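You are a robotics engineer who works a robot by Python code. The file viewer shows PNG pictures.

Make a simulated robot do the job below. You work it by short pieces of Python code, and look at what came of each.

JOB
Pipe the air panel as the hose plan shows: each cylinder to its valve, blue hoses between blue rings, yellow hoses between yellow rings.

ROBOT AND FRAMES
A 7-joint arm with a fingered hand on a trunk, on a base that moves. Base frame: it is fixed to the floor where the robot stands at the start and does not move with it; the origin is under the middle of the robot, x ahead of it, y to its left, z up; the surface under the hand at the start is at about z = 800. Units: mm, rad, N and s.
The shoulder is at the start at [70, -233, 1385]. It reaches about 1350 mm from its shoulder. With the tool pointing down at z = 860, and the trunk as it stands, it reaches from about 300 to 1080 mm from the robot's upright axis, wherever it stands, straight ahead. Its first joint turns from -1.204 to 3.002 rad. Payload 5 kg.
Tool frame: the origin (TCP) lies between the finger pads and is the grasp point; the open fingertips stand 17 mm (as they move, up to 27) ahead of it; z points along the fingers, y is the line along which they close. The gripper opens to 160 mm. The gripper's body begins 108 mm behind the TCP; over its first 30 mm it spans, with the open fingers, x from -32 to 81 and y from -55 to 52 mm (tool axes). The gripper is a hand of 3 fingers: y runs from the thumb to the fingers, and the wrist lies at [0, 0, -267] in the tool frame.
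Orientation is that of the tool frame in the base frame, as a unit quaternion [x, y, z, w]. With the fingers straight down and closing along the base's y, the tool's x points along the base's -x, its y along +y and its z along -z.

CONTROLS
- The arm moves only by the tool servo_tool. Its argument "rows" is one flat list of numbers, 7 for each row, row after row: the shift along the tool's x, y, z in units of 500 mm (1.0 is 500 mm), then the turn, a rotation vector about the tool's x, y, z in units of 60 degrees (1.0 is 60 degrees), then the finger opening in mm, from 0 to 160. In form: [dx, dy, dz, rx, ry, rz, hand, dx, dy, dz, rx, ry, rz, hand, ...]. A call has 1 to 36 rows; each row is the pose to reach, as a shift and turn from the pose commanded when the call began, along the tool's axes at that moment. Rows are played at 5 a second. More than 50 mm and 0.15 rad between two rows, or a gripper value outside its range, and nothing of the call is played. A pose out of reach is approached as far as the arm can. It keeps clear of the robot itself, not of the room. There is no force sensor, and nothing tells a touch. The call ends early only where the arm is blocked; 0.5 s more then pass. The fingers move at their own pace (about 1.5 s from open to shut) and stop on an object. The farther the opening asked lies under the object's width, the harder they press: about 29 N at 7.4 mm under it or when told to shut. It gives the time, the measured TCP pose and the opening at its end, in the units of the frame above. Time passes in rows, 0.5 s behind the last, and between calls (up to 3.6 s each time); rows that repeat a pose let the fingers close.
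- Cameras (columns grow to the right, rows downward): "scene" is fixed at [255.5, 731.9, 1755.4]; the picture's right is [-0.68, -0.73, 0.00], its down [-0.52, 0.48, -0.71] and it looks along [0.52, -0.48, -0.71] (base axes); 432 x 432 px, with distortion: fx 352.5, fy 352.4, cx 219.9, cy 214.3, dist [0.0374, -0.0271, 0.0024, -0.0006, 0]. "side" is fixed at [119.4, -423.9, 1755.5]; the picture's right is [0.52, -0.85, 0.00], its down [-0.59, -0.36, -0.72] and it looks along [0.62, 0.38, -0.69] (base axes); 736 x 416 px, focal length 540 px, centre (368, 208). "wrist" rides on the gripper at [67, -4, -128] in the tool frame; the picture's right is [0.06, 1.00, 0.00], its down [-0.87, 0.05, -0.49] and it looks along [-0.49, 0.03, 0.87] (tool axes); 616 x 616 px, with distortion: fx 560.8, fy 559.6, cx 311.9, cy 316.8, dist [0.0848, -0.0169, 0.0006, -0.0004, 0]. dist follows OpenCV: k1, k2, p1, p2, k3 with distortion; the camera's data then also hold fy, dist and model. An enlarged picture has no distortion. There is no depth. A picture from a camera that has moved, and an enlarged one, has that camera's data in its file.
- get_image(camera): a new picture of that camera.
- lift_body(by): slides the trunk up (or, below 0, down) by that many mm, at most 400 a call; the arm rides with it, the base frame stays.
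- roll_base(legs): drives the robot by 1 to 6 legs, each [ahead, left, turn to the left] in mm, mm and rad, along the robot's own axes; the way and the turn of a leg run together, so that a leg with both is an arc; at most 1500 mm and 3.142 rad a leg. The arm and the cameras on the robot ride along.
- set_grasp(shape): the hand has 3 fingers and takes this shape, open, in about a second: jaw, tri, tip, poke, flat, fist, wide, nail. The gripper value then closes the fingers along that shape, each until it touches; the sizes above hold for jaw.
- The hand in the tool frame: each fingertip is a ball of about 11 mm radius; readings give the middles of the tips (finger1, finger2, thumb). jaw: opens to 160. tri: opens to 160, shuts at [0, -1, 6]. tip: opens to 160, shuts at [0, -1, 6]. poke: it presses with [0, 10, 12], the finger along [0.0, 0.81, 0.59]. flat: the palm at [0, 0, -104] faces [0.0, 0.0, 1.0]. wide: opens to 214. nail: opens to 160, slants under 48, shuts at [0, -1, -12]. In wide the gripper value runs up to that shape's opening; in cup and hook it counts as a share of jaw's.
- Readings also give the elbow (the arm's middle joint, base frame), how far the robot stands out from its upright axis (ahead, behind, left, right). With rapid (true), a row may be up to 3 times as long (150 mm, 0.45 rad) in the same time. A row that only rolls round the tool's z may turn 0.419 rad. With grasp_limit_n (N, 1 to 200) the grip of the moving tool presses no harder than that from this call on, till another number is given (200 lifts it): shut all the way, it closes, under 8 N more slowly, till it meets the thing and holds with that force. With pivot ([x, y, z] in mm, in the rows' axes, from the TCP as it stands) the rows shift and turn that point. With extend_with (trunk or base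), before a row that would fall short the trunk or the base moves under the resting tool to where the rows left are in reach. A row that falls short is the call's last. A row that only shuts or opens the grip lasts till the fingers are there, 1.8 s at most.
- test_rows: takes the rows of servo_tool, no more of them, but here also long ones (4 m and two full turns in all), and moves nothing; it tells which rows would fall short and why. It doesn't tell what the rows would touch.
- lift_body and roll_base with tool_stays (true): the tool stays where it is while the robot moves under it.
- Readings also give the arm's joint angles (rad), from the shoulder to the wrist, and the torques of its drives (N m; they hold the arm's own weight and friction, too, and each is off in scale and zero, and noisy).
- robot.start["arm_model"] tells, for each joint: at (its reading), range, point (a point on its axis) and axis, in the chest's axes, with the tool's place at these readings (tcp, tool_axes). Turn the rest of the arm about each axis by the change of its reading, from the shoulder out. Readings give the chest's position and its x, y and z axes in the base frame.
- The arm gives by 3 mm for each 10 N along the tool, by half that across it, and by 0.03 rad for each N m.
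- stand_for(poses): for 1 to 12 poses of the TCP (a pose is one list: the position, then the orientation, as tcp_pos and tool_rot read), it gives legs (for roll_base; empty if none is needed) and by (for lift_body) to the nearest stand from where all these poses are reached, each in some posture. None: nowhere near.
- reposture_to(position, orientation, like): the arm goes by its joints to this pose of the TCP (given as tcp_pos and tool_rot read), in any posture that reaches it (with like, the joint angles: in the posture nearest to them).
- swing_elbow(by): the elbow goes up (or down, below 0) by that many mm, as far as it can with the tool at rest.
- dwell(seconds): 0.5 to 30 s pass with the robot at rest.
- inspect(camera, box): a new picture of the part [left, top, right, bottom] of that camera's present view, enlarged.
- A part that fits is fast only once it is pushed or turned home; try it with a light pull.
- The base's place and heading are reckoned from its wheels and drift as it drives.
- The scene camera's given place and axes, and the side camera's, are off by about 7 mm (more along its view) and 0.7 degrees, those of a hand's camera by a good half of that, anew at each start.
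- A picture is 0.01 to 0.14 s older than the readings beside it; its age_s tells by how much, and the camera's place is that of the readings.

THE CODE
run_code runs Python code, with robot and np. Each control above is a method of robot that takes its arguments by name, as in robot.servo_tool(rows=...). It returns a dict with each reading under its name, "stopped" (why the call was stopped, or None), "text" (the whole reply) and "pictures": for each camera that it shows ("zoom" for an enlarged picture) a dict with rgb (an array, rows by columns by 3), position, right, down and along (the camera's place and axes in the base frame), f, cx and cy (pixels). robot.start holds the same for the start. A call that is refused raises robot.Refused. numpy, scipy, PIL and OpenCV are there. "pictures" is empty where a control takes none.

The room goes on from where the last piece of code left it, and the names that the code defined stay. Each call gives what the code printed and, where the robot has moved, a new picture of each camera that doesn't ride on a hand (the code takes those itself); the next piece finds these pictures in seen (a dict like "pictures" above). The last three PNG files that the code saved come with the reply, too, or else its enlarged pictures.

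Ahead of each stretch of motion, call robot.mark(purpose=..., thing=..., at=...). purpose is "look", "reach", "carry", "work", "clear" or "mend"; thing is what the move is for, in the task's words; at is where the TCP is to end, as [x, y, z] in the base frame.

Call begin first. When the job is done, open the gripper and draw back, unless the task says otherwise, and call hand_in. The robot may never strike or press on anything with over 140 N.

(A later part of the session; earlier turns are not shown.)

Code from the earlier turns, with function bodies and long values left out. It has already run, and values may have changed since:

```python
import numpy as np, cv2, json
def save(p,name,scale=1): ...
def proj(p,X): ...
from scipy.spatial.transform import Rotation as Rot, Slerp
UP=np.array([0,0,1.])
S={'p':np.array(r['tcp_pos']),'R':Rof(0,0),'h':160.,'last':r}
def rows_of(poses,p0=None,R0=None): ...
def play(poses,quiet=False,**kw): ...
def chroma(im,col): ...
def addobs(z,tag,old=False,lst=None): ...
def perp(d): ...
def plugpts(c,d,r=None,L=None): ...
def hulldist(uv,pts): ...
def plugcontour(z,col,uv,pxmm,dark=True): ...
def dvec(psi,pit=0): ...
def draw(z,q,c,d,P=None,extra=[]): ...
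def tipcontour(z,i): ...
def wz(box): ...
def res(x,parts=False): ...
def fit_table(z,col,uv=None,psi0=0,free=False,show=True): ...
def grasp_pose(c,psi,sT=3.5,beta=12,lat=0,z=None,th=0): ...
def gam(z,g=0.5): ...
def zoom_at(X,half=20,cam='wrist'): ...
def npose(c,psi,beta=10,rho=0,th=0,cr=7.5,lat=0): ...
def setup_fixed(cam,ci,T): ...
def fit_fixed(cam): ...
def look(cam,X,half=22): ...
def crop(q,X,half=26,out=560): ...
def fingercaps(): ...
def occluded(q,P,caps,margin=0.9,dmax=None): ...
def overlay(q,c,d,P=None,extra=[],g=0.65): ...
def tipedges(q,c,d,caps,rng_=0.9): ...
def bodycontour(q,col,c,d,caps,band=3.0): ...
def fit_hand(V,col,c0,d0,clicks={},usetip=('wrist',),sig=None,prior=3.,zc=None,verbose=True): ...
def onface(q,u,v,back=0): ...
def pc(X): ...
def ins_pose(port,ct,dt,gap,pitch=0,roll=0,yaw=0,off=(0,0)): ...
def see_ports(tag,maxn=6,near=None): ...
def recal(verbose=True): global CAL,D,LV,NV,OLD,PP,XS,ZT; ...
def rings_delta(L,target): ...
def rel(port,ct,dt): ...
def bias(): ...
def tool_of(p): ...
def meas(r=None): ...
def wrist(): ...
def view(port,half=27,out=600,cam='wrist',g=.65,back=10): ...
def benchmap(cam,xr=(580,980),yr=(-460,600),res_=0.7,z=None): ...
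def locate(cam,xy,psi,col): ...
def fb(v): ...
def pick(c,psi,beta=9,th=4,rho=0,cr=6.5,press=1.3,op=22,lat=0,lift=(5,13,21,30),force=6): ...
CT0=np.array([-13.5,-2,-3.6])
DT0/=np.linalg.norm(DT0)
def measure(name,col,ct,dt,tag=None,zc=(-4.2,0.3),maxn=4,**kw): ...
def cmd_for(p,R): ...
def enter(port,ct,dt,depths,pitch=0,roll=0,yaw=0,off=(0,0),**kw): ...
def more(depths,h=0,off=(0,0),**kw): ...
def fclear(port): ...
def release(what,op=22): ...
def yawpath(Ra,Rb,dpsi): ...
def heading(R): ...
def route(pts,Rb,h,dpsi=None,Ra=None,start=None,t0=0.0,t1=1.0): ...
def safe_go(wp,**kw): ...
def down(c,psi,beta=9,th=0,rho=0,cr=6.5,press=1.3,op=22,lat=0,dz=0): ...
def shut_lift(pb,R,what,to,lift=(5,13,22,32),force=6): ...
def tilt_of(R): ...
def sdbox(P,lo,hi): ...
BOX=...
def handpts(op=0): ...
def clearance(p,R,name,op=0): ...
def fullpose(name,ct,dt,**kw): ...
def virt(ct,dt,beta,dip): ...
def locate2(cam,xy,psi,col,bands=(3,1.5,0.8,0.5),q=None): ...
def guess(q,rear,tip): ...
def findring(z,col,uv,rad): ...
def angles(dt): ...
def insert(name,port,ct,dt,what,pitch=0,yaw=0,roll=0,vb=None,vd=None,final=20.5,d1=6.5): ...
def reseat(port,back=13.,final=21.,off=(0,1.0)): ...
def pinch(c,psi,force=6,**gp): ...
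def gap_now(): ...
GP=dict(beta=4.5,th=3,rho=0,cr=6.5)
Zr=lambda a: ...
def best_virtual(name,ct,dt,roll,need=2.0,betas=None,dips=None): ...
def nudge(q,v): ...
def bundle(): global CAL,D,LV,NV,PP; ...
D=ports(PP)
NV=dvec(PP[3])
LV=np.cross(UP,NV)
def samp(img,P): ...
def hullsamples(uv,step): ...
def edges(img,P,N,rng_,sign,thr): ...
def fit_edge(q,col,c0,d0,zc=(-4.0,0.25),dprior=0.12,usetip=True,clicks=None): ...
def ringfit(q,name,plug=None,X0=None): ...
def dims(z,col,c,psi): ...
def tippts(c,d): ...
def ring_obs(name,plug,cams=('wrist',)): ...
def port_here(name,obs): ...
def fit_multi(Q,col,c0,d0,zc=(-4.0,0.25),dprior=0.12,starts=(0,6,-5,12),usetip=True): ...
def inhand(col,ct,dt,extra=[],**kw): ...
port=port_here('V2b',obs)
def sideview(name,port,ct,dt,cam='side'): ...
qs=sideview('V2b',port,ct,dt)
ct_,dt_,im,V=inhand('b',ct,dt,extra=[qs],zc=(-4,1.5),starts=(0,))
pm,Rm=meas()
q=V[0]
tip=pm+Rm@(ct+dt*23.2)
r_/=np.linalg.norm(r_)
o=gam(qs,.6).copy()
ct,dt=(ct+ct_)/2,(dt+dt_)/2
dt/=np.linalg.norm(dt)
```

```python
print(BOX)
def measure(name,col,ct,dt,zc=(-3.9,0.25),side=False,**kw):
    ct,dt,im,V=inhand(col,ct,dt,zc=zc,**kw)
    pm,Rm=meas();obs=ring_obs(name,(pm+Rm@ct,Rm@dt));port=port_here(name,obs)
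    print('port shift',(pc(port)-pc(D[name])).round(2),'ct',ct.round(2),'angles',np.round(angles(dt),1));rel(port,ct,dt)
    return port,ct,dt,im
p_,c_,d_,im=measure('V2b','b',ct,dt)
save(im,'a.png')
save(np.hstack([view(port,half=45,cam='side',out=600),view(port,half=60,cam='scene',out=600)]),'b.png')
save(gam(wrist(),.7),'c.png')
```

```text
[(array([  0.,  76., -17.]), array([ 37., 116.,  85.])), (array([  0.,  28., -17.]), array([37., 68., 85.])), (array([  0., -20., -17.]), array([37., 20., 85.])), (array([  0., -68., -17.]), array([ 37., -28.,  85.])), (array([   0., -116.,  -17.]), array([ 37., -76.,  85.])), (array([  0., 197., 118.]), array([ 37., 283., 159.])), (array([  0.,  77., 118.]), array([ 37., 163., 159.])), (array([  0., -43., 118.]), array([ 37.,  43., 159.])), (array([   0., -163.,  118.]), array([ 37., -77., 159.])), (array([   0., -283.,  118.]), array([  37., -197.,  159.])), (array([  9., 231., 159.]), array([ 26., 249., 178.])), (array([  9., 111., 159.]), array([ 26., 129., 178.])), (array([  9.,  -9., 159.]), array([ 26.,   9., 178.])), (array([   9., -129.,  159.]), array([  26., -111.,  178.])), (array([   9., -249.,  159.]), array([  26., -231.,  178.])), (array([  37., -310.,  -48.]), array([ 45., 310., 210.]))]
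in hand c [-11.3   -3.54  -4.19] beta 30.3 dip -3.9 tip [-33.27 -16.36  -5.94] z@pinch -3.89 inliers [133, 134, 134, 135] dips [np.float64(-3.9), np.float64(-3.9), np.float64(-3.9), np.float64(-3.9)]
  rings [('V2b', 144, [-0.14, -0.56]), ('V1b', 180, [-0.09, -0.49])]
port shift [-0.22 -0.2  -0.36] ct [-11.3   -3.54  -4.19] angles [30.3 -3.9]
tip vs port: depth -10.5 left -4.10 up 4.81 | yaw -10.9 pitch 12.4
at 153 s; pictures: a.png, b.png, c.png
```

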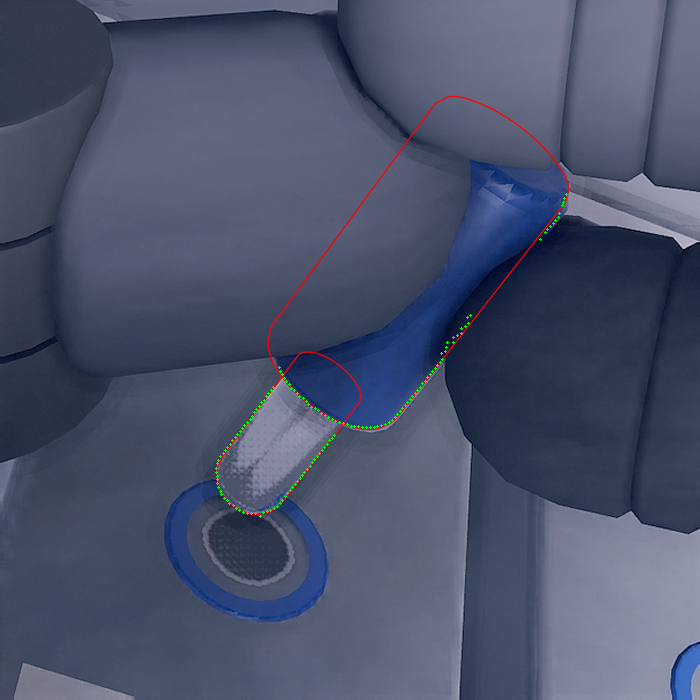

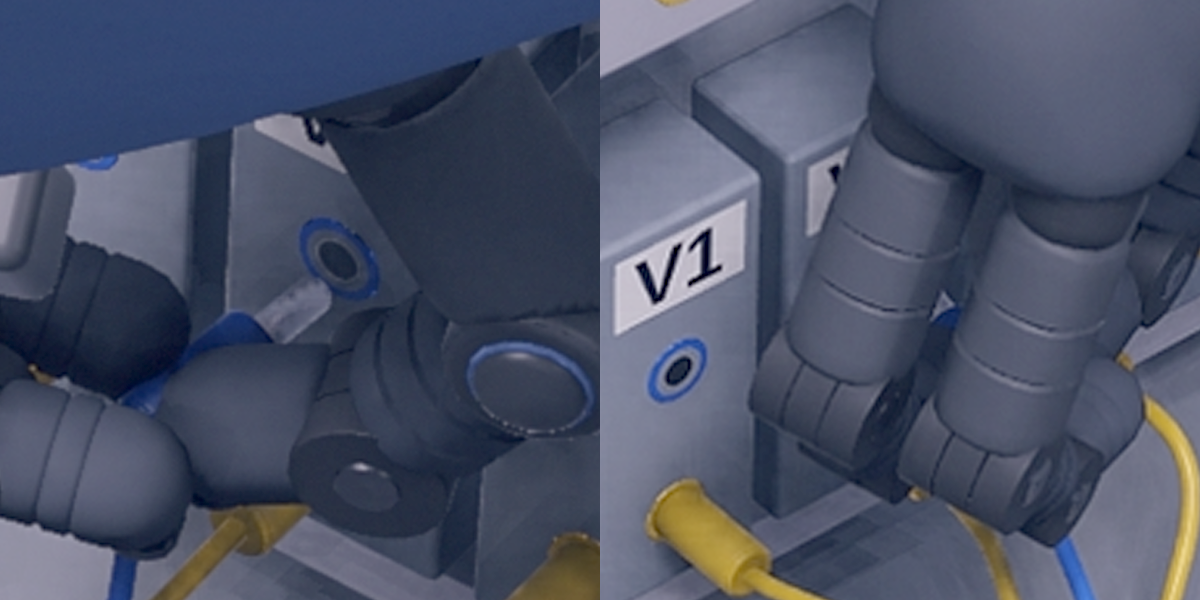

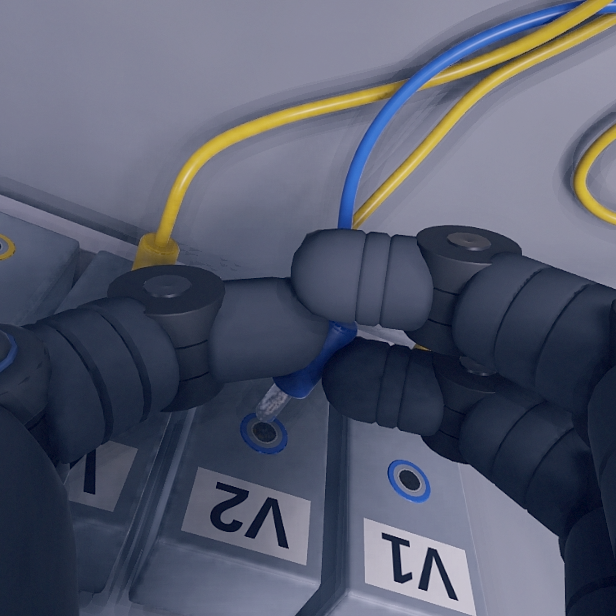

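```python
port,ct,dt=p_,c_,d_
qs=sideview('V2b',port,ct,dt)
if qs is not None:
    c2,d2,im,V=inhand('b',ct,dt,extra=[qs],zc=(-3.9,0.4));rel(port,c2,d2);save(im,'a.png')
for pit,yw,rl in ((12,-11,0),(12,-9,0),(10,-9,-6),(12,-9,-6),(10,-7,-10),(13,-9,-3),(9,-6,-10),(12,-6,-6)):
    print(pit,yw,rl,clearance(*ins_pose(D['V2b'],ct,dt,-6,pitch=pit,yaw=yw,roll=rl),'V2b'))
print('now',clearance(*meas(),'V2b'))
```

```text
side ring (156, np.float64(0.18510825200788616)) shift px [ 0.8 -6.9]
in hand c [-11.43  -3.5   -4.03] beta 30.4 dip -4.1 tip [-33.36 -16.39  -5.84] z@pinch -3.70 inliers [134, 135, 135, 135] dips [np.float64(-4.0), np.float64(-4.1), np.float64(-4.1), np.float64(-4.1)]
tip vs port: depth -10.4 left -4.10 up 4.72 | yaw -11.1 pitch 12.6
12 -11 0 {'thumb': (5.0, 23.3), 'front': (9.3, 26.4), 'rear': (34.8, 25.0), 'palm': (-0.4, 94.3), 'box': (2.4, 99.0), 'wrist': (26.0, 99.0)}
12 -9 0 {'thumb': (3.4, 23.5), 'front': (10.0, 26.0), 'rear': (34.8, 25.0), 'palm': (-1.1, 96.1), 'box': (3.4, 99.0), 'wrist': (26.8, 99.0)}
10 -9 -6 {'thumb': (2.1, 25.7), 'front': (9.5, 25.2), 'rear': (34.8, 27.2), 'palm': (-6.5, 83.6), 'box': (-4.8, 99.0), 'wrist': (18.9, 99.0)}
12 -9 -6 {'thumb': (3.7, 24.6), 'front': (9.5, 23.8), 'rear': (34.8, 25.6), 'palm': (-2.6, 83.2), 'box': (-2.3, 99.0), 'wrist': (21.8, 99.0)}
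10 -7 -10 {'thumb': (0.9, 26.5), 'front': (10.0, 23.0), 'rear': (34.8, 27.6), 'palm': (-7.6, 76.0), 'box': (-6.8, 99.0), 'wrist': (17.1, 94.8)}
13 -9 -3 {'thumb': (4.3, 23.5), 'front': (9.7, 24.9), 'rear': (34.8, 24.5), 'palm': (0.1, 89.8), 'box': (2.2, 99.0), 'wrist': (25.5, 99.0)}
9 -6 -10 {'thumb': (-0.6, 27.1), 'front': (10.3, 23.9), 'rear': (34.8, 28.3), 'palm': (-9.6, 77.0), 'box': (-7.4, 99.0), 'wrist': (16.2, 95.9)}
12 -6 -6 {'thumb': (1.4, 24.9), 'front': (10.5, 24.2), 'rear': (34.8, 25.6), 'palm': (-3.2, 86.1), 'box': (-0.7, 99.0), 'wrist': (23.0, 99.0)}
now {'thumb': (21.7, 31.3), 'front': (26.4, 31.0), 'rear': (51.5, 37.9), 'palm': (18.3, 99.0), 'box': (22.4, 99.0), 'wrist': (43.6, 99.0)}
at 153 s; pictures: a.png
```

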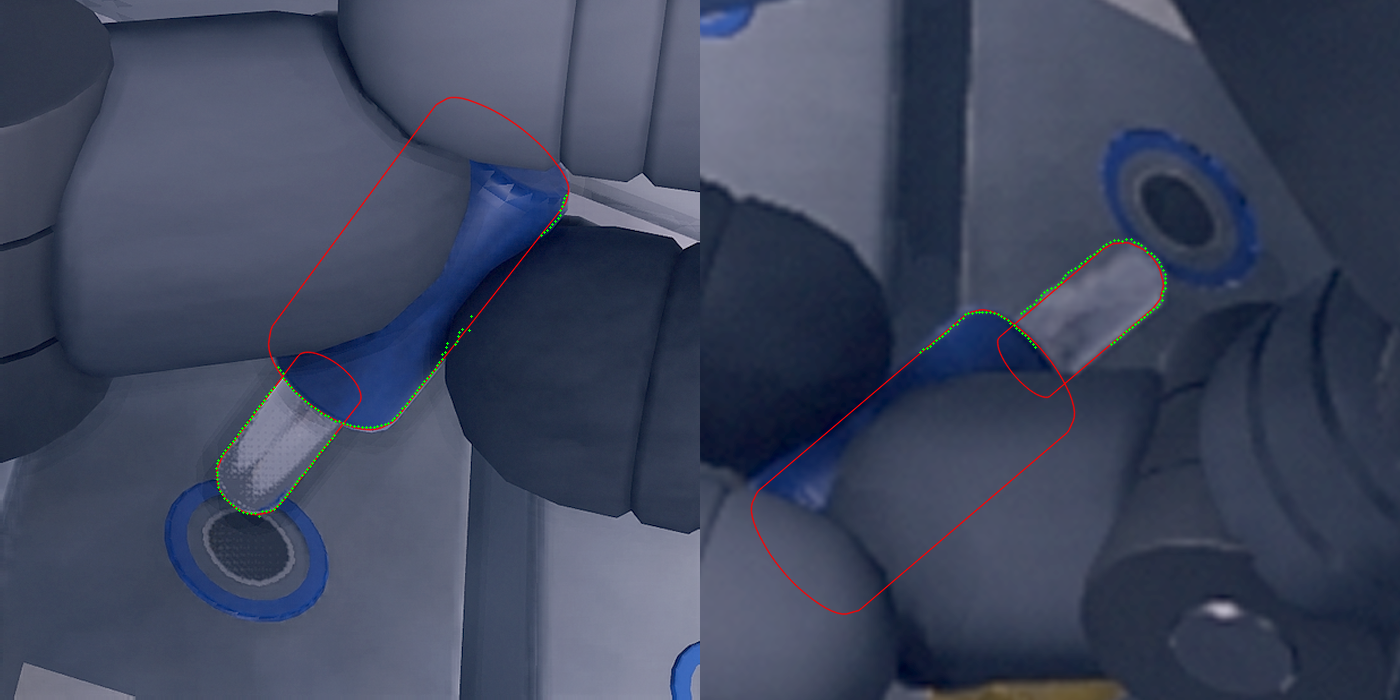

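```python
ct,dt=c2,d2
pit,yw=12,-9;off=(0.04*yw,0.04*pit)
p1,R1=cmd_for(*ins_pose(port,ct,dt,2.5,pitch=pit,yaw=yw,off=off))
robot.mark(purpose='mend',thing='blue hose plug into V2 blue port',at=(p1+NV*17).round().tolist())
pA=p1-NV*4.5
play([((S['p']+pA)/2,R1,0),(pA,R1,0),(p1,R1,0)],grasp_limit_n=200)
port,ct,dt,im=measure('V2b','b',ct,dt)
qs=sideview('V2b',port,ct,dt)
if qs is not None:
    c2,d2,im,V=inhand('b',ct,dt,extra=[qs],zc=(-3.9,0.4));rel(port,c2,d2)
save(im,'a.png')
```

```text
t 154.1 rows 3 tcp [918.6  16.2 875.6] err [ 0.5 -0.5 -0.4] [ 0.0007 -0.0008  0.0023] w 0.3 stopped None
  q [1.501, 0.648, -1.983, 1.539, -1.098, -0.192, 0.611] tips [[15.1, 2.0, -12.2], [-15.2, 10.2, -9.8], [-0.8, -12.0, -11.5]]
in hand c [-11.23  -3.75  -4.19] beta 31.1 dip -3.7 tip [-33.03 -16.88  -5.83] z@pinch -3.92 inliers [140, 138, 140, 138] dips [np.float64(-3.7), np.float64(-3.7), np.float64(-3.7), np.float64(-3.6)]
  rings [('V2b', 140, [0.42, 0.31]), ('V1b', 180, [0.43, 0.26])]
port shift [0.07 0.44 0.23] ct [-11.23  -3.75  -4.19] angles [31.1 -3.7]
tip vs port: depth -3.0 left -1.49 up -0.03 | yaw -9.5 pitch 11.5
   side ring (110, np.float64(0.10916947187640336)) shift px [3.5 3.2]
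in hand c [-11.43  -3.75  -3.94] beta 31.1 dip -3.7 tip [-33.21 -16.9   -5.59] z@pinch -3.65 inliers [139, 137, 137, 137] dips [np.float64(-3.7), np.float64(-3.7), np.float64(-3.7), np.float64(-3.7)]
tip vs port: depth -2.8 left -1.45 up -0.24 | yaw -9.5 pitch 11.5
at 154 s; pictures: scene, side, a.png
```

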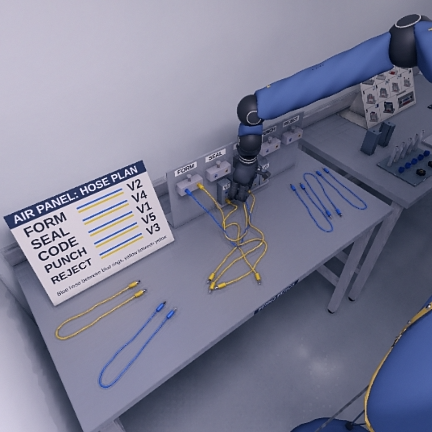

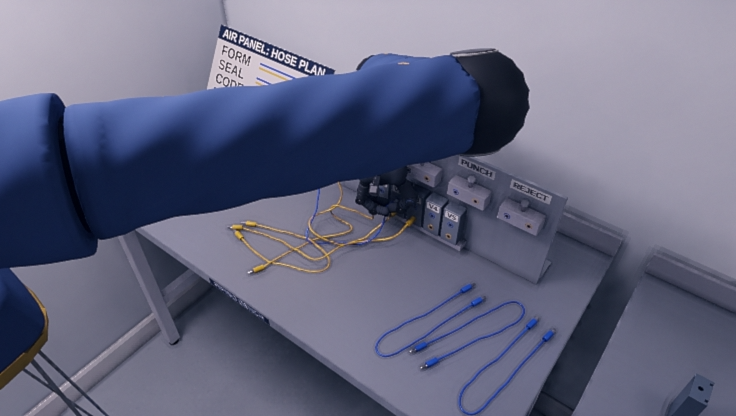

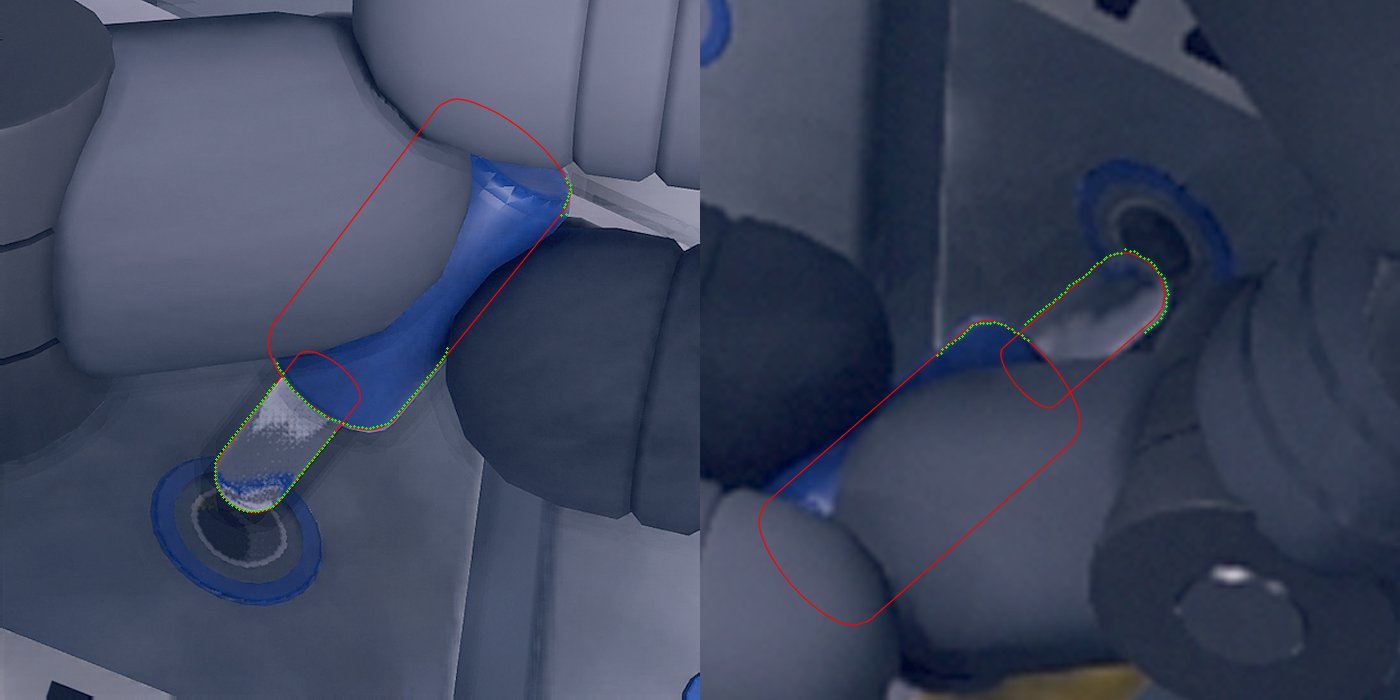

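```python
ct,dt=c2,d2
pit,yw=12,-9.5;off=(0.04*yw+0.15,0.04*pit)
enter(port,ct,dt,(-2,0.5,3,5.5),pitch=pit,yaw=yw,off=off)
rel(port,ct,dt)
c2,d2,im,V=inhand('b',ct,dt,zc=(-3.9,0.3),usetip=False,starts=(0,-5));rel(port,c2,d2)
save(np.hstack([view(port,half=22),view(port,half=22,cam='side')]),'a.png')
```

```text
t 155.3 rows 4 tcp [924.6  17.2 876.1] err [-1.9  0.  -0.3] [0.0027 0.0052 0.001 ] w 0.3 stopped None
  q [1.497, 0.644, -1.979, 1.525, -1.091, -0.187, 0.6] tips [[15.3, 1.5, -14.2], [-15.2, 10.2, -9.8], [-0.8, -12.0, -11.5]]
  dtorque [ 2.6 -1.   2.2 -4.   1.2 -1.1 -0.1]
tip vs port: depth 3.1 left 0.02 up -0.17 | yaw -9.5 pitch 11.6
in hand c [-11.3   -4.04  -3.9 ] beta 30.8 dip -0.4 tip [-33.2 -17.1  -4.1] z@pinch -3.86 inliers [65, 63] dips [np.float64(-0.4), np.float64(-0.9)]
tip vs port: depth 3.4 left -0.26 up -1.63 | yaw -9.3 pitch 8.4
at 155 s; pictures: scene, side, a.png
```

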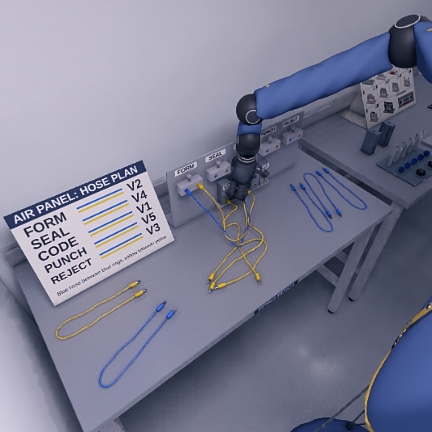

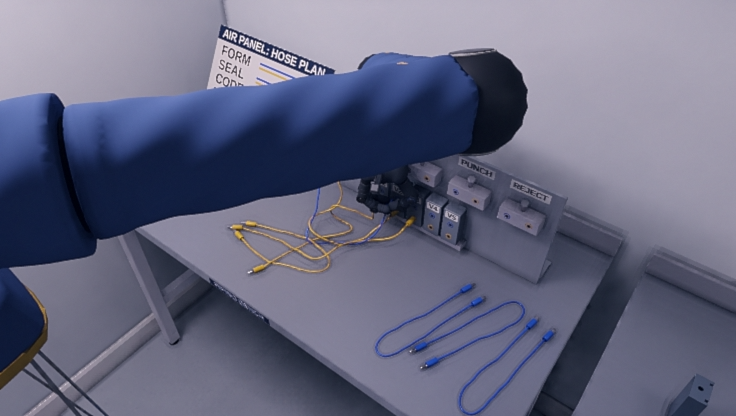

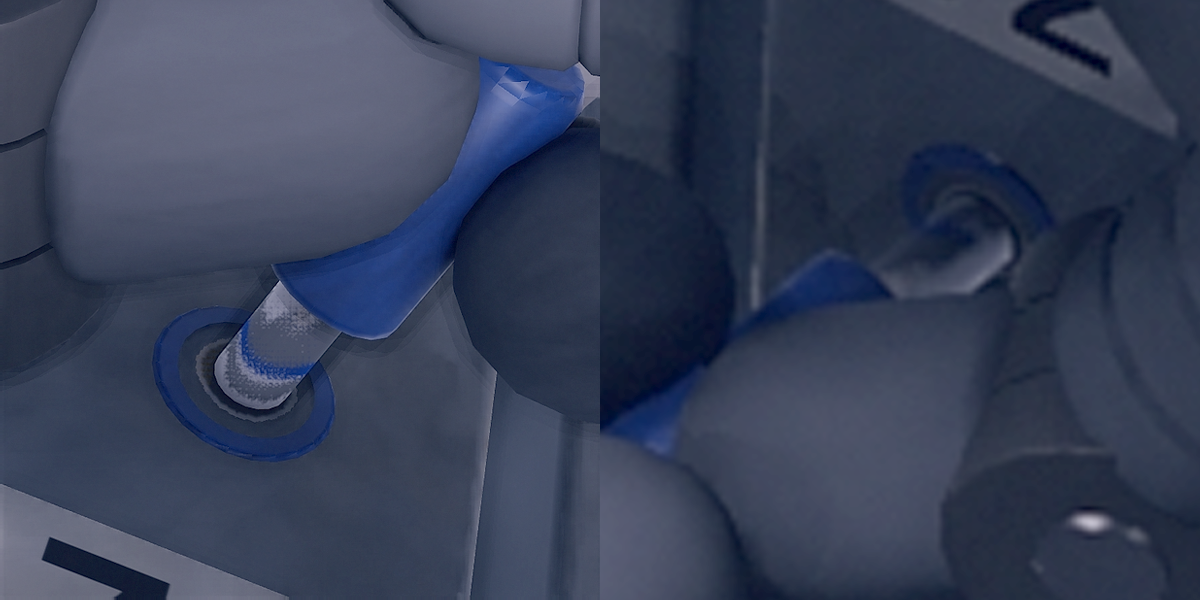

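```python
print(best_virtual('V2b',ct,dt,0,betas=[26,24,22,20,18,16,14],dips=[8,10,12,14,16]))
for vb,vd in ((16.4,14),(18,14),(20,14),(20,15),(14,12)):
    cv,dv=virt(ct,dt,vb,vd)
    pA,RA_=ins_pose(D['V2b'],ct,dt,0,pitch=pit,yaw=yw,off=off);pB,RB_=ins_pose(D['V2b'],cv,dv,0);sl=Slerp([0,1],Rot.from_matrix([RA_,RB_]))
    print(vb,vd,np.degrees(Rot.from_matrix(RB_@RA_.T).as_rotvec()).round(1),(pB-pA).round(1))
    for t,k in ((0,3.4),(.2,5),(.45,7),(.7,9),(1,11.5),(1,15.5)):
        c=clearance(pA+(pB-pA)*t+NV*k,sl(t).as_matrix(),'V2b');print('   ',t,k,{n:v[0] for n,v in c.items()},min(v[1] for v in c.values()))
```

```text
(np.float64(23.221696874703053), 14, 12, {'thumb': (3.3, 28.9), 'front': (-0.3, 31.8), 'rear': (26.2, 25.5), 'palm': (2.7, 99.0), 'box': (5.9, 99.0), 'wrist': (30.2, 99.0)})
16.4 14 [ 8.  -6.9 -4.6] [-0.9 -3.3  4.9]
    0 3.4 {'thumb': 6.0, 'front': 12.9, 'rear': 37.6, 'palm': 1.9, 'box': 6.5, 'wrist': 29.7} 24.4
    0.2 5 {'thumb': 6.5, 'front': 11.4, 'rear': 36.3, 'palm': 3.5, 'box': 9.5, 'wrist': 31.4} 25.2
    0.45 7 {'thumb': 7.0, 'front': 9.6, 'rear': 34.8, 'palm': 5.6, 'box': 12.7, 'wrist': 33.1} 26.2
    0.7 9 {'thumb': 7.6, 'front': 7.8, 'rear': 33.2, 'palm': 7.7, 'box': 11.6, 'wrist': 35.2} 26.5
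    1 11.5 {'thumb': 7.4, 'front': 5.6, 'rear': 31.2, 'palm': 10.3, 'box': 12.5, 'wrist': 37.9} 26.4
    1 15.5 {'thumb': 3.4, 'front': 1.6, 'rear': 27.2, 'palm': 6.3, 'box': 9.3, 'wrist': 34.6} 25.0
18 14 [ 8.1 -6.9 -3.1] [-0.9 -3.5  4.9]
    0 3.4 {'thumb': 6.0, 'front': 12.9, 'rear': 37.6, 'palm': 1.9, 'box': 6.5, 'wrist': 29.7} 24.4
    0.2 5 {'thumb': 6.2, 'front': 11.5, 'rear': 36.3, 'palm': 3.3, 'box': 9.6, 'wrist': 31.4} 25.2
    0.45 7 {'thumb': 6.4, 'front': 9.8, 'rear': 34.7, 'palm': 5.2, 'box': 13.0, 'wrist': 33.0} 26.2
    0.7 9 {'thumb': 6.5, 'front': 8.1, 'rear': 33.2, 'palm': 7.1, 'box': 11.7, 'wrist': 35.2} 26.4
    1 11.5 {'thumb': 6.4, 'front': 6.0, 'rear': 31.1, 'palm': 9.3, 'box': 12.6, 'wrist': 37.9} 26.4
    1 15.5 {'thumb': 2.4, 'front': 2.0, 'rear': 27.1, 'palm': 5.3, 'box': 9.4, 'wrist': 34.5} 24.9
20 14 [ 8.2 -6.9 -1.1] [-0.9 -3.7  4.9]
    0 3.4 {'thumb': 6.0, 'front': 12.9, 'rear': 37.6, 'palm': 1.9, 'box': 6.5, 'wrist': 29.7} 24.4
    0.2 5 {'thumb': 5.8, 'front': 11.6, 'rear': 36.3, 'palm': 3.1, 'box': 9.7, 'wrist': 31.4} 25.2
    0.45 7 {'thumb': 5.6, 'front': 10.0, 'rear': 34.7, 'palm': 4.7, 'box': 13.4, 'wrist': 33.0} 26.2
    0.7 9 {'thumb': 5.2, 'front': 8.4, 'rear': 33.1, 'palm': 6.3, 'box': 11.9, 'wrist': 35.2} 26.4
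    1 11.5 {'thumb': 4.7, 'front': 6.5, 'rear': 31.0, 'palm': 8.1, 'box': 12.7, 'wrist': 37.7} 26.3
    1 15.5 {'thumb': 0.7, 'front': 2.5, 'rear': 27.0, 'palm': 4.1, 'box': 9.6, 'wrist': 34.4} 24.9
20 15 [ 8.5 -8.  -1.2] [-0.8 -3.6  4.7]
    0 3.4 {'thumb': 6.0, 'front': 12.9, 'rear': 37.6, 'palm': 1.9, 'box': 6.5, 'wrist': 29.7} 24.4
    0.2 5 {'thumb': 6.0, 'front': 11.6, 'rear': 36.3, 'palm': 3.6, 'box': 10.2, 'wrist': 31.8} 25.2
    0.45 7 {'thumb': 5.9, 'front': 10.0, 'rear': 34.7, 'palm': 5.7, 'box': 14.4, 'wrist': 33.9} 26.2
    0.7 9 {'thumb': 5.8, 'front': 8.5, 'rear': 33.1, 'palm': 7.8, 'box': 12.9, 'wrist': 36.6} 26.1
    1 11.5 {'thumb': 5.5, 'front': 6.6, 'rear': 31.0, 'palm': 10.2, 'box': 14.7, 'wrist': 39.7} 25.9
    1 15.5 {'thumb': 1.5, 'front': 2.6, 'rear': 27.0, 'palm': 6.2, 'box': 11.3, 'wrist': 36.3} 24.5
14 12 [ 7.4 -4.9 -6.9] [-1.1 -3.1  5.1]
    0 3.4 {'thumb': 6.0, 'front': 12.9, 'rear': 37.6, 'palm': 1.9, 'box': 6.5, 'wrist': 29.7} 24.4
    0.2 5 {'thumb': 6.6, 'front': 11.2, 'rear': 36.3, 'palm': 2.9, 'box': 8.6, 'wrist': 30.7} 25.3
    0.45 7 {'thumb': 7.3, 'front': 9.2, 'rear': 34.8, 'palm': 4.3, 'box': 10.3, 'wrist': 31.4} 26.4
    0.7 9 {'thumb': 8.0, 'front': 7.2, 'rear': 33.2, 'palm': 5.8, 'box': 9.5, 'wrist': 32.5} 27.0
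    1 11.5 {'thumb': 8.3, 'front': 4.7, 'rear': 31.2, 'palm': 7.7, 'box': 8.7, 'wrist': 34.2} 27.2
    1 15.5 {'thumb': 4.3, 'front': 0.7, 'rear': 27.2, 'palm': 3.7, 'box': 6.3, 'wrist': 31.0} 25.8
at 155 s; pictures: none, as the robot has not moved
```

```python
cv,dv=virt(ct,dt,17,14)
pA,RA_=S['ins'];pm0_,Rm0_=ins_pose(port,ct,dt,0,pitch=pit,yaw=yw,off=off);pn,Rn=ins_pose(port,cv,dv,0)
pB=pA+(pn-pm0_);RB_=(Rn@Rm0_.T)@RA_;sl=Slerp([0,1],Rot.from_matrix([RA_,RB_]))
r=play([(pA+(pB-pA)*t+NV*k,sl(t).as_matrix(),0) for t,k in ((.2,7.5),(.45,9.5),(.7,11.5),(1,14))]);S['ins']=(pB,RB_)
print('  dtorque',(np.array(r['joint torques'])-S['tq0']).round(1));rel(port,cv,dv);fclear(port)
save(np.hstack([view(port,half=22),view(port,half=22,cam='side')]),'a.png')
```

```text
t 156.6 rows 4 tcp [934.2  12.8 881.3] err [ 0.1 -0.3  0. ] [-0.0026  0.0051  0.0032] w 0.3 stopped None
  q [1.477, 0.749, -1.951, 1.606, -0.927, -0.239, 0.616] tips [[14.4, 2.2, -12.8], [-15.3, 10.4, -9.9], [-0.2, -12.5, -10.7]]
  dtorque [ 1.6  0.8  4.7 -3.1  1.7 -1.6 -0.1]
tip vs port: depth 13.7 left 0.20 up -0.85 | yaw -0.0 pitch -0.3
front finger to face 3.0
at 157 s; pictures: scene, side, a.png
```

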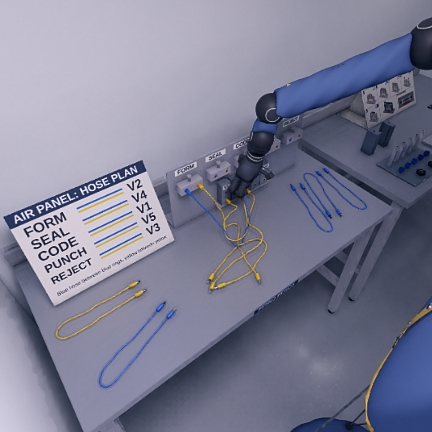

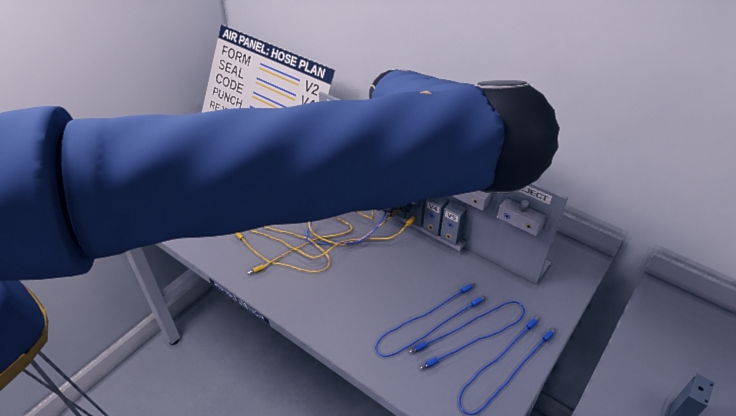

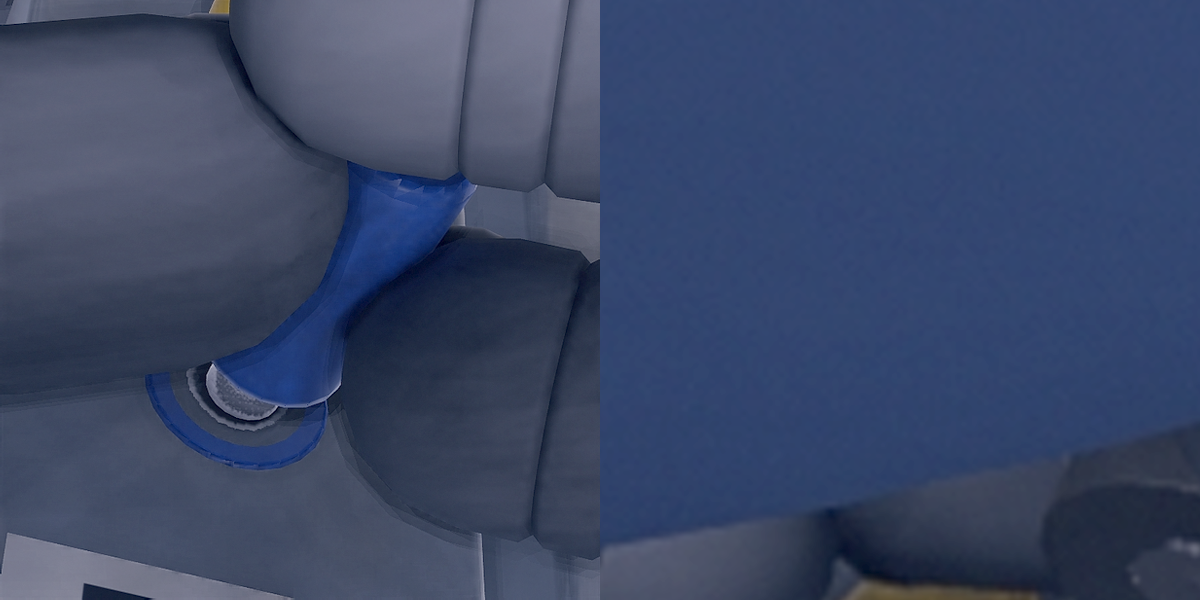

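```python
pm,Rm=meas()
def seated_depth(name,port,col,lo=4,hi=15):
    """depth of a plug that stands in the port, from the wrist picture"""
    q=crop(look('wrist',port-NV*8,half=24),port-NV*8,half=24,out=700);ch,im=chroma(q['rgb'],col);caps=fingercaps();s=q['f']/((port-q['position'])@q['along'])
    return q
c0=port+NV*(9-25.5);q=crop(look('wrist',port-NV*8,half=24),port-NV*8,half=24,out=700)
a,b,im=fit_multi([q],'b',c0,NV,zc=(-3.9,1.0),dprior=0.05,starts=(0,),usetip=False);rel(port,a,b);save(im,'a.png')
```

```text
in hand c [-7.92 -1.27 -3.89] beta 19.9 dip 15.0 tip [-31.09  -9.64   2.69] z@pinch -4.01 inliers [40] dips [np.float64(15.0)]
tip vs port: depth 9.3 left -0.79 up -1.00 | yaw -2.7 pitch -1.5
at 157 s; pictures: a.png
```

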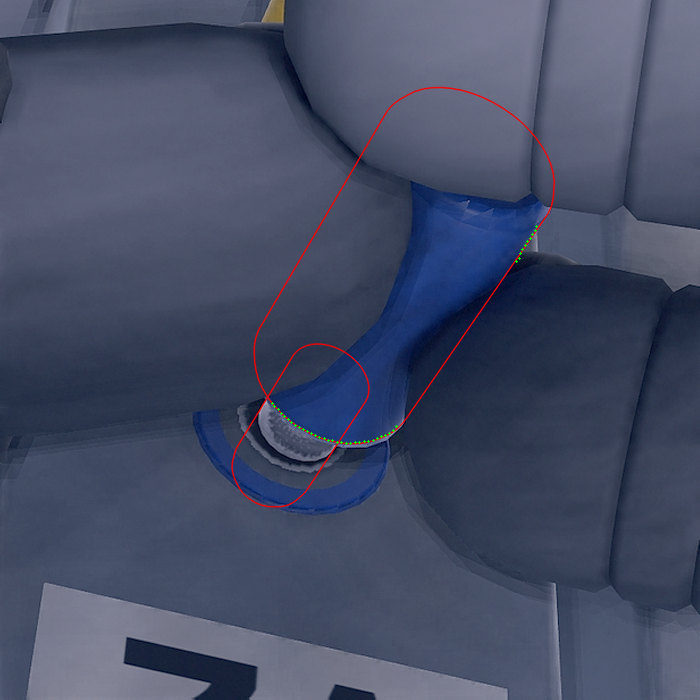

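```python
more((16.5,18.5),off=(0.3,0.8));fclear(port)
i1=view(port,half=20)
c0=port+NV*(12-25.5);q=crop(look('wrist',port-NV*8,half=24),port-NV*8,half=24,out=600)
a,b,im=fit_multi([q],'b',c0,NV,zc=(-3.9,1.0),dprior=0.05,starts=(0,),usetip=False);rel(port,a,b);save(np.hstack([i1,im]),'a.png')
```

```text
t 157.5 rows 2 tcp [935.2  11.5 881.4] err [-3.4 -1.5 -0.7] [-0.0006  0.0053  0.0034] w 0.3 stopped None
  q [1.477, 0.747, -1.95, 1.597, -0.927, -0.234, 0.613] tips [[15.0, 0.9, -13.8], [-15.3, 10.4, -9.9], [-0.2, -12.5, -10.7]]
  dtorque [ 4.3  0.7  9.4 -4.3  2.6 -2.2 -0. ]
front finger to face 2.1
in hand c [-7.25 -0.69 -3.69] beta 19.9 dip 15.2 tip [-30.39  -9.08   2.99] z@pinch -3.61 inliers [34] dips [np.float64(15.2)]
tip vs port: depth 9.5 left -0.71 up -0.19 | yaw -2.7 pitch -1.8
at 157 s; pictures: scene, side, a.png
```

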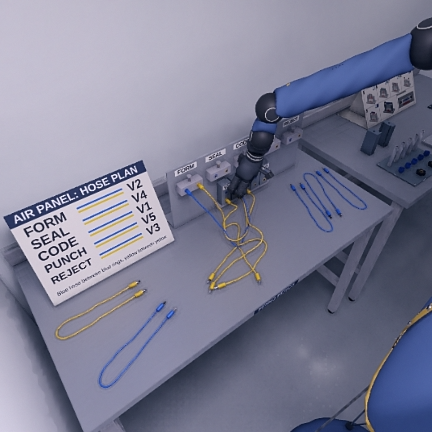

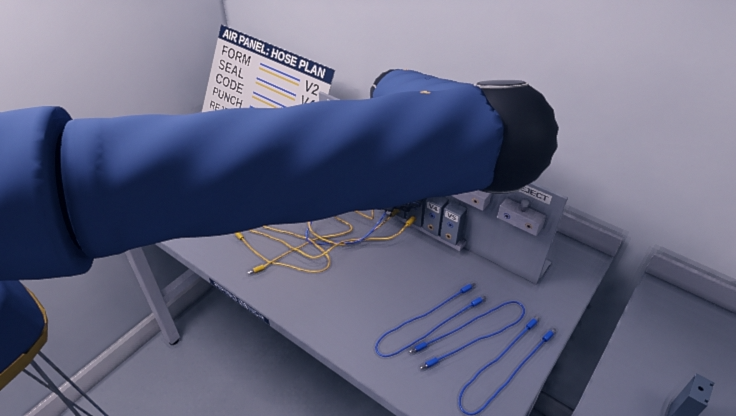

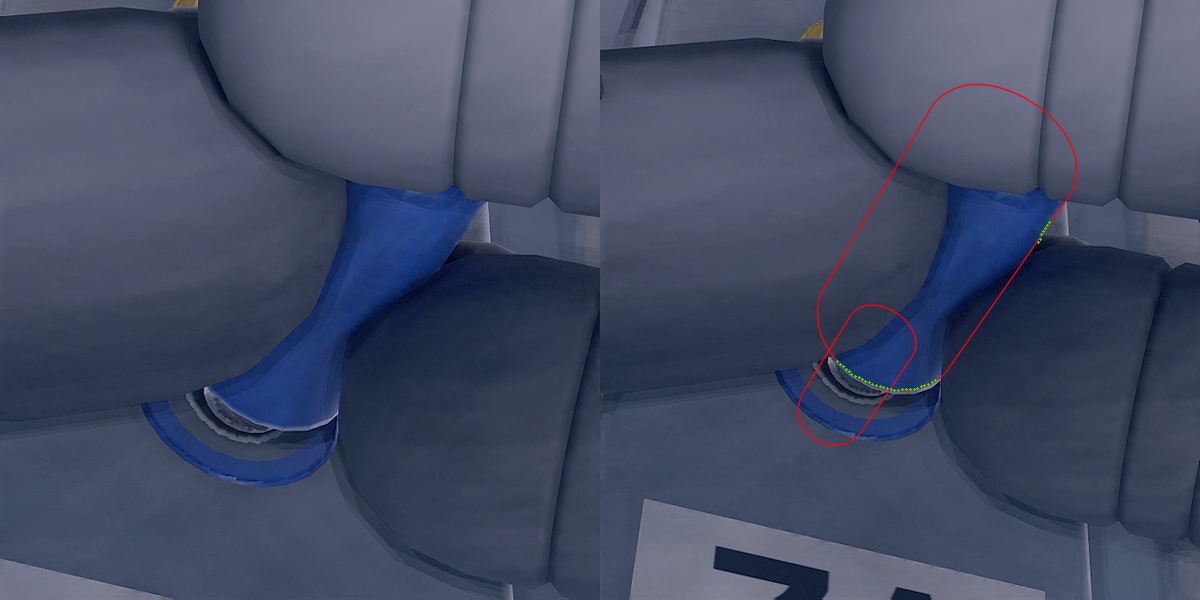

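```python
def stdplug(beta=9,dip=11,s=7.0,pin=(-7.5,-1.0,-3.8)):
    b,dp=np.radians(beta),np.radians(dip);d=np.array([-np.cos(b)*np.cos(dp),-np.sin(b)*np.cos(dp),np.sin(dp)]);return np.array(pin)+d*s,d
cs,ds=stdplug(11,13)
print(clearance(*ins_pose(D['V2b'],cs,ds,-15.5),'V2b'))
# command bias of the unloaded arm, taken from the entry
pn2,Rn2=ins_pose(port,cs,ds,0);pC=pA+(pn2-pm0_);RC=(Rn2@Rm0_.T)@RA_
sl=Slerp([0,1],Rot.from_matrix([S['R'],RC]));ps=S['p'].copy();pe=pC+NV*9.5
play([(pB+NV*14.5,S['R'],0)]+[((pB+NV*14.5)*(1-t)+pe*t,sl(t).as_matrix(),0) for t in (.35,.7,1)],grasp_limit_n=2)
S['ins']=(pC,RC);fclear(port)
c0=port+NV*(9.5-25.5);q=crop(look('wrist',port-NV*8,half=24),port-NV*8,half=24,out=600)
a,b,im=fit_multi([q],'b',c0,NV,zc=(-3.9,1.0),dprior=0.05,starts=(0,),usetip=False);rel(port,a,b);save(im,'a.png')
```

```text
{'thumb': (8.7, 28.6), 'front': (2.5, 31.6), 'rear': (29.6, 26.1), 'palm': (10.0, 99.0), 'box': (9.0, 99.0), 'wrist': (34.7, 99.0)}
t 158.8 rows 4 tcp [926.6  13.9 881.3] err [-0.6 -0.1  0. ] [ 0.0001 -0.0016  0.0028] w 0.3 stopped None
  q [1.47, 0.745, -1.93, 1.611, -0.969, -0.255, 0.73] tips [[15.1, 2.6, -13.3], [-15.5, 12.1, -9.3], [-0.2, -12.5, -10.7]]
front finger to face 9.4
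in hand c [-14.01  -3.8   -2.45] beta 19.3 dip 12.1 tip [-37.54 -12.04   2.91] z@pinch -3.93 inliers [35] dips [np.float64(12.1)]
tip vs port: depth 7.9 left -4.27 up 1.01 | yaw -8.0 pitch 0.4
at 159 s; pictures: scene, side, a.png
```

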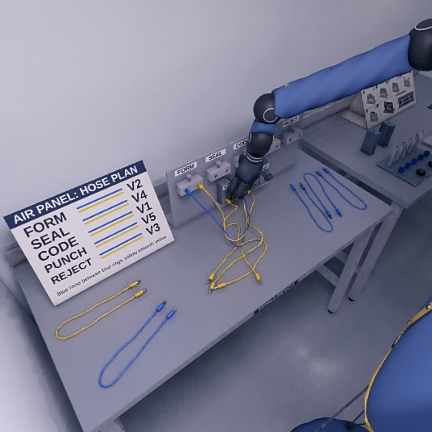

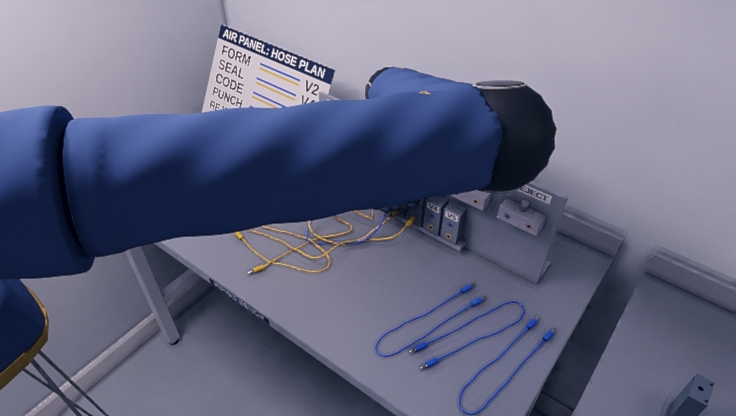

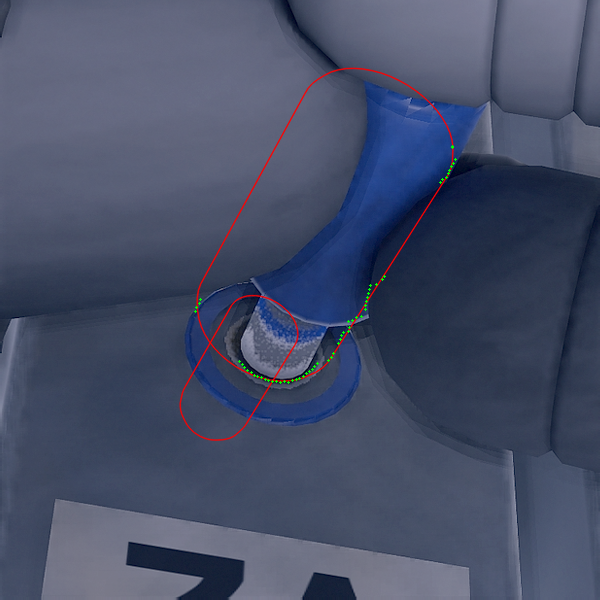

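```python
c0=port+NV*(4.5-25.5)+LV*0.8;q=crop(look('wrist',port-NV*10,half=24),port-NV*10,half=24,out=600)
a,b,im=fit_multi([q],'b',c0,NV,zc=(-3.9,0.5),dprior=0.05,starts=(0,3),usetip=True);rel(port,a,b);save(im,'a.png')
```

```text
in hand c [-7.53 -1.09 -3.81] beta 13.7 dip 16.6 tip [-31.26  -6.87   3.5 ] z@pinch -3.81 inliers [83, 45] dips [np.float64(16.6), np.float64(21.5)]
tip vs port: depth 1.1 left -0.31 up -0.99 | yaw -2.3 pitch -3.8
at 159 s; pictures: a.png
```

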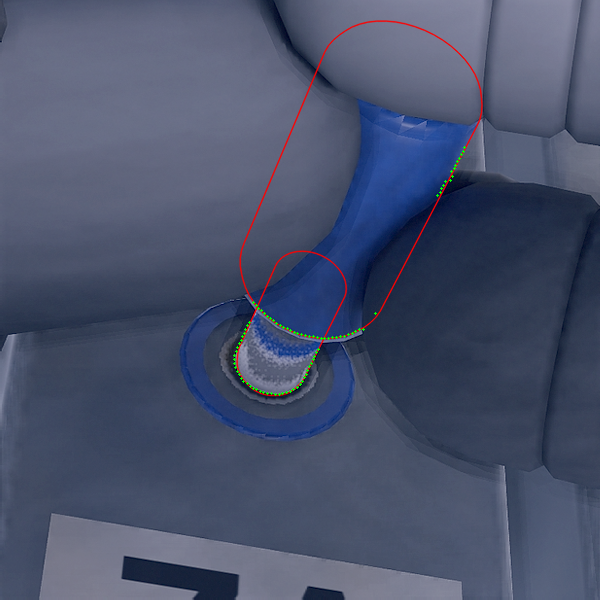

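```python
ct,dt=a,b
cv,dv=stdplug(19,22,s=0.0,pin=(-7.4,-0.9,-3.8))
print(clearance(*ins_pose(D['V2b'],cv,dv,-13.5),'V2b'))
pm,Rm=meas();bias_p=S['p']-pm;bias_R=S['R']@Rm.T
p_a=S['p']+UP*0.6+LV*0.3;R_a=S['R']
pn,Rn=ins_pose(port,cv,dv,0,off=(0,0.3));pB=pn+bias_p;RB_=bias_R@Rn
print((pB-(p_a-NV*1.1)).round(1),np.degrees(Rot.from_matrix(RB_@R_a.T).as_rotvec()).round(1))
print(robot.test_rows(rows=rows_of([(pB+NV*14,RB_,0)]))['text'])
S['tq0']=np.array(S['last']['joint torques'])
play([(p_a+NV*3,R_a,0),(p_a+NV*7.5,R_a,0)],quiet=True)
sl=Slerp([0,1],Rot.from_matrix([R_a,RB_]));pA=p_a-NV*1.1
r=play([(pA+(pB-pA)*t+NV*k,sl(t).as_matrix(),0) for t,k in ((.3,9),(.65,10),(1,12),(1,16),(1,20))],grasp_limit_n=200);S['ins']=(pB,RB_)
print('  dtorque',(np.array(r['joint torques'])-S['tq0']).round(1));rel(port,cv,dv);fclear(port)
save(view(port,half=18),'a.png')
```

```text
{'thumb': (1.3, 27.3), 'front': (0.5, 32.4), 'rear': (24.2, 20.7), 'palm': (18.1, 99.0), 'box': (22.5, 99.0), 'wrist': (47.4, 99.0)}
[ 1.  -1.7 -2. ] [ 1.4 -9.7  6.7]
every row is in reach
fingertips at the last pose, as now bent (base frame): [[922.0, 10.0, 886.0], [949.0, 25.0, 894.0], [940.0, -1.0, 890.0]]
t 160.9 rows 5 tcp [940.1  11.  877.8] err [-7.   0.1 -2.1] [-0.0004  0.0059  0.0073] w 0.3 stopped None
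  q [1.442, 0.808, -1.953, 1.665, -0.766, -0.36, 0.538] tips [[15.1, -0.3, -14.7], [-15.4, 12.2, -9.9], [0.5, -11.8, -11.8]]
  dtorque [ 8.3  0.4 10.8 -5.7  3.5 -3.   0. ]
tip vs port: depth 14.6 left -1.39 up -1.00 | yaw 0.2 pitch -0.4
front finger to face -0.9
at 161 s; pictures: scene, side, a.png
```

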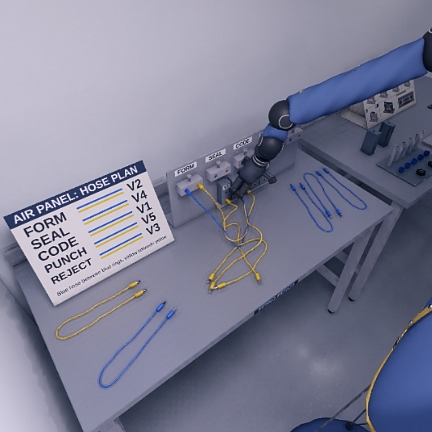

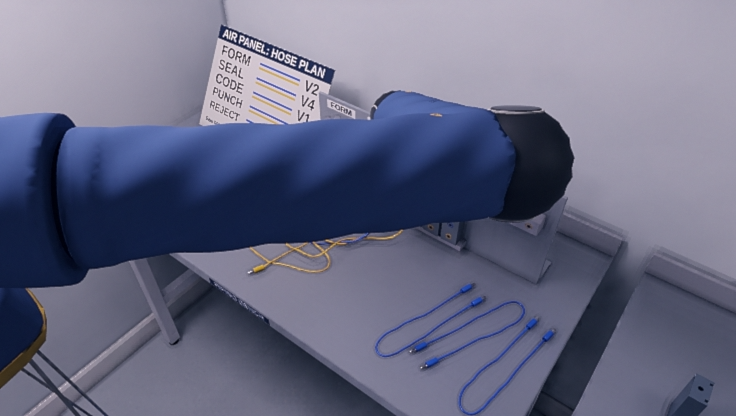

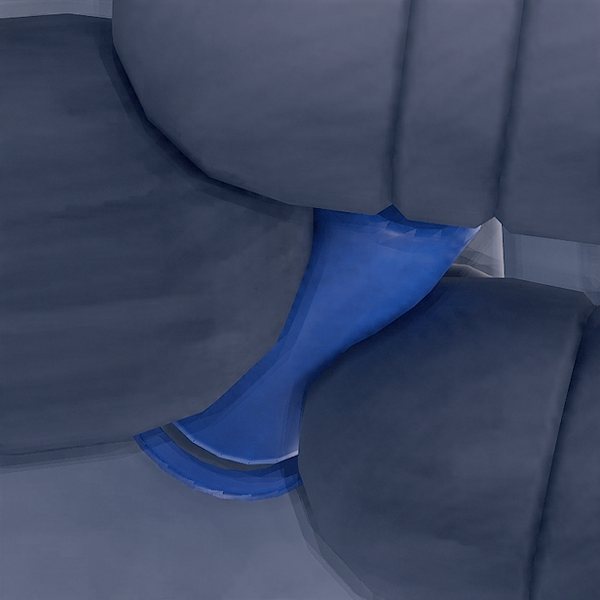

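```python
reseat(port,back=9.0,final=19.0,off=(0.5,1.0))
```

```text
dtorque [-1.8  0.9 -1.3  4.5  0.3  1.3 -0.2]
t 163.2 rows 4 tcp [941.3  10.8 879.1] err [-4.8 -0.7 -1.8] [-0.0021  0.0037  0.0069] w 0.3 stopped None
  q [1.44, 0.81, -1.946, 1.667, -0.77, -0.363, 0.536] tips [[15.1, -1.2, -13.7], [-15.0, 12.0, -9.8], [-0.2, -11.6, -12.6]]
  dtorque [ 7.8  0.5 11.1 -5.   3.7 -2.6 -0.3]
front finger to face 1.1
at 163 s; pictures: scene, side, a.png
```

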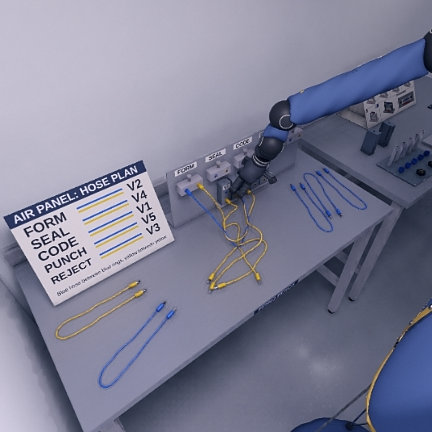

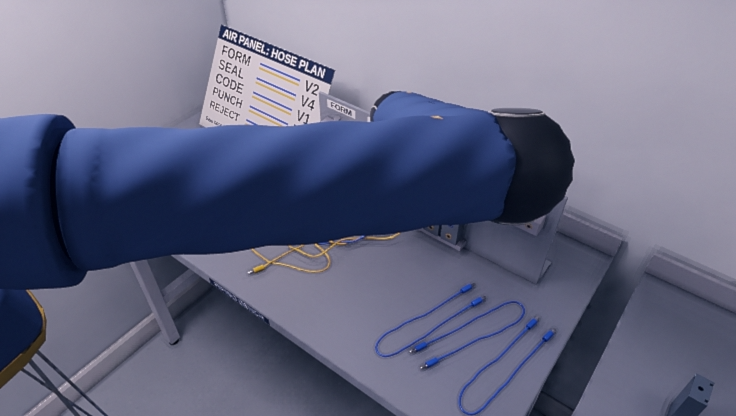

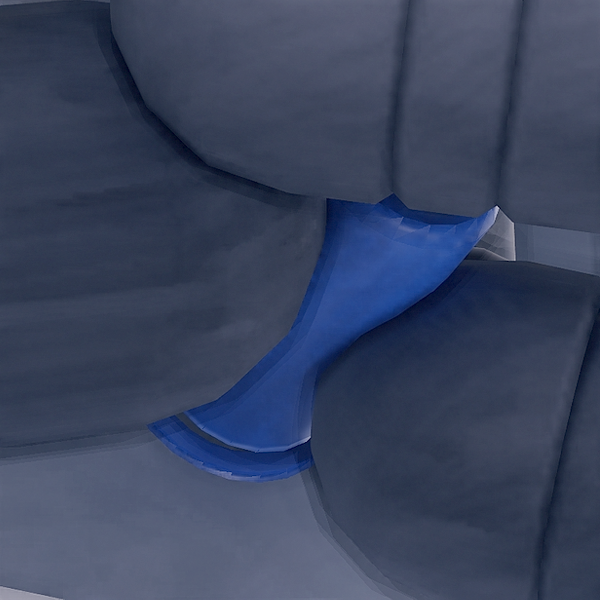

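```python
save(gam(wrist(),.7),'c.png')
save(np.hstack([view(port,half=10,back=1,out=600),view(port,half=25,back=8,cam='scene',out=600)]),'a.png')
```

```text
at 163 s; pictures: c.png, a.png
```

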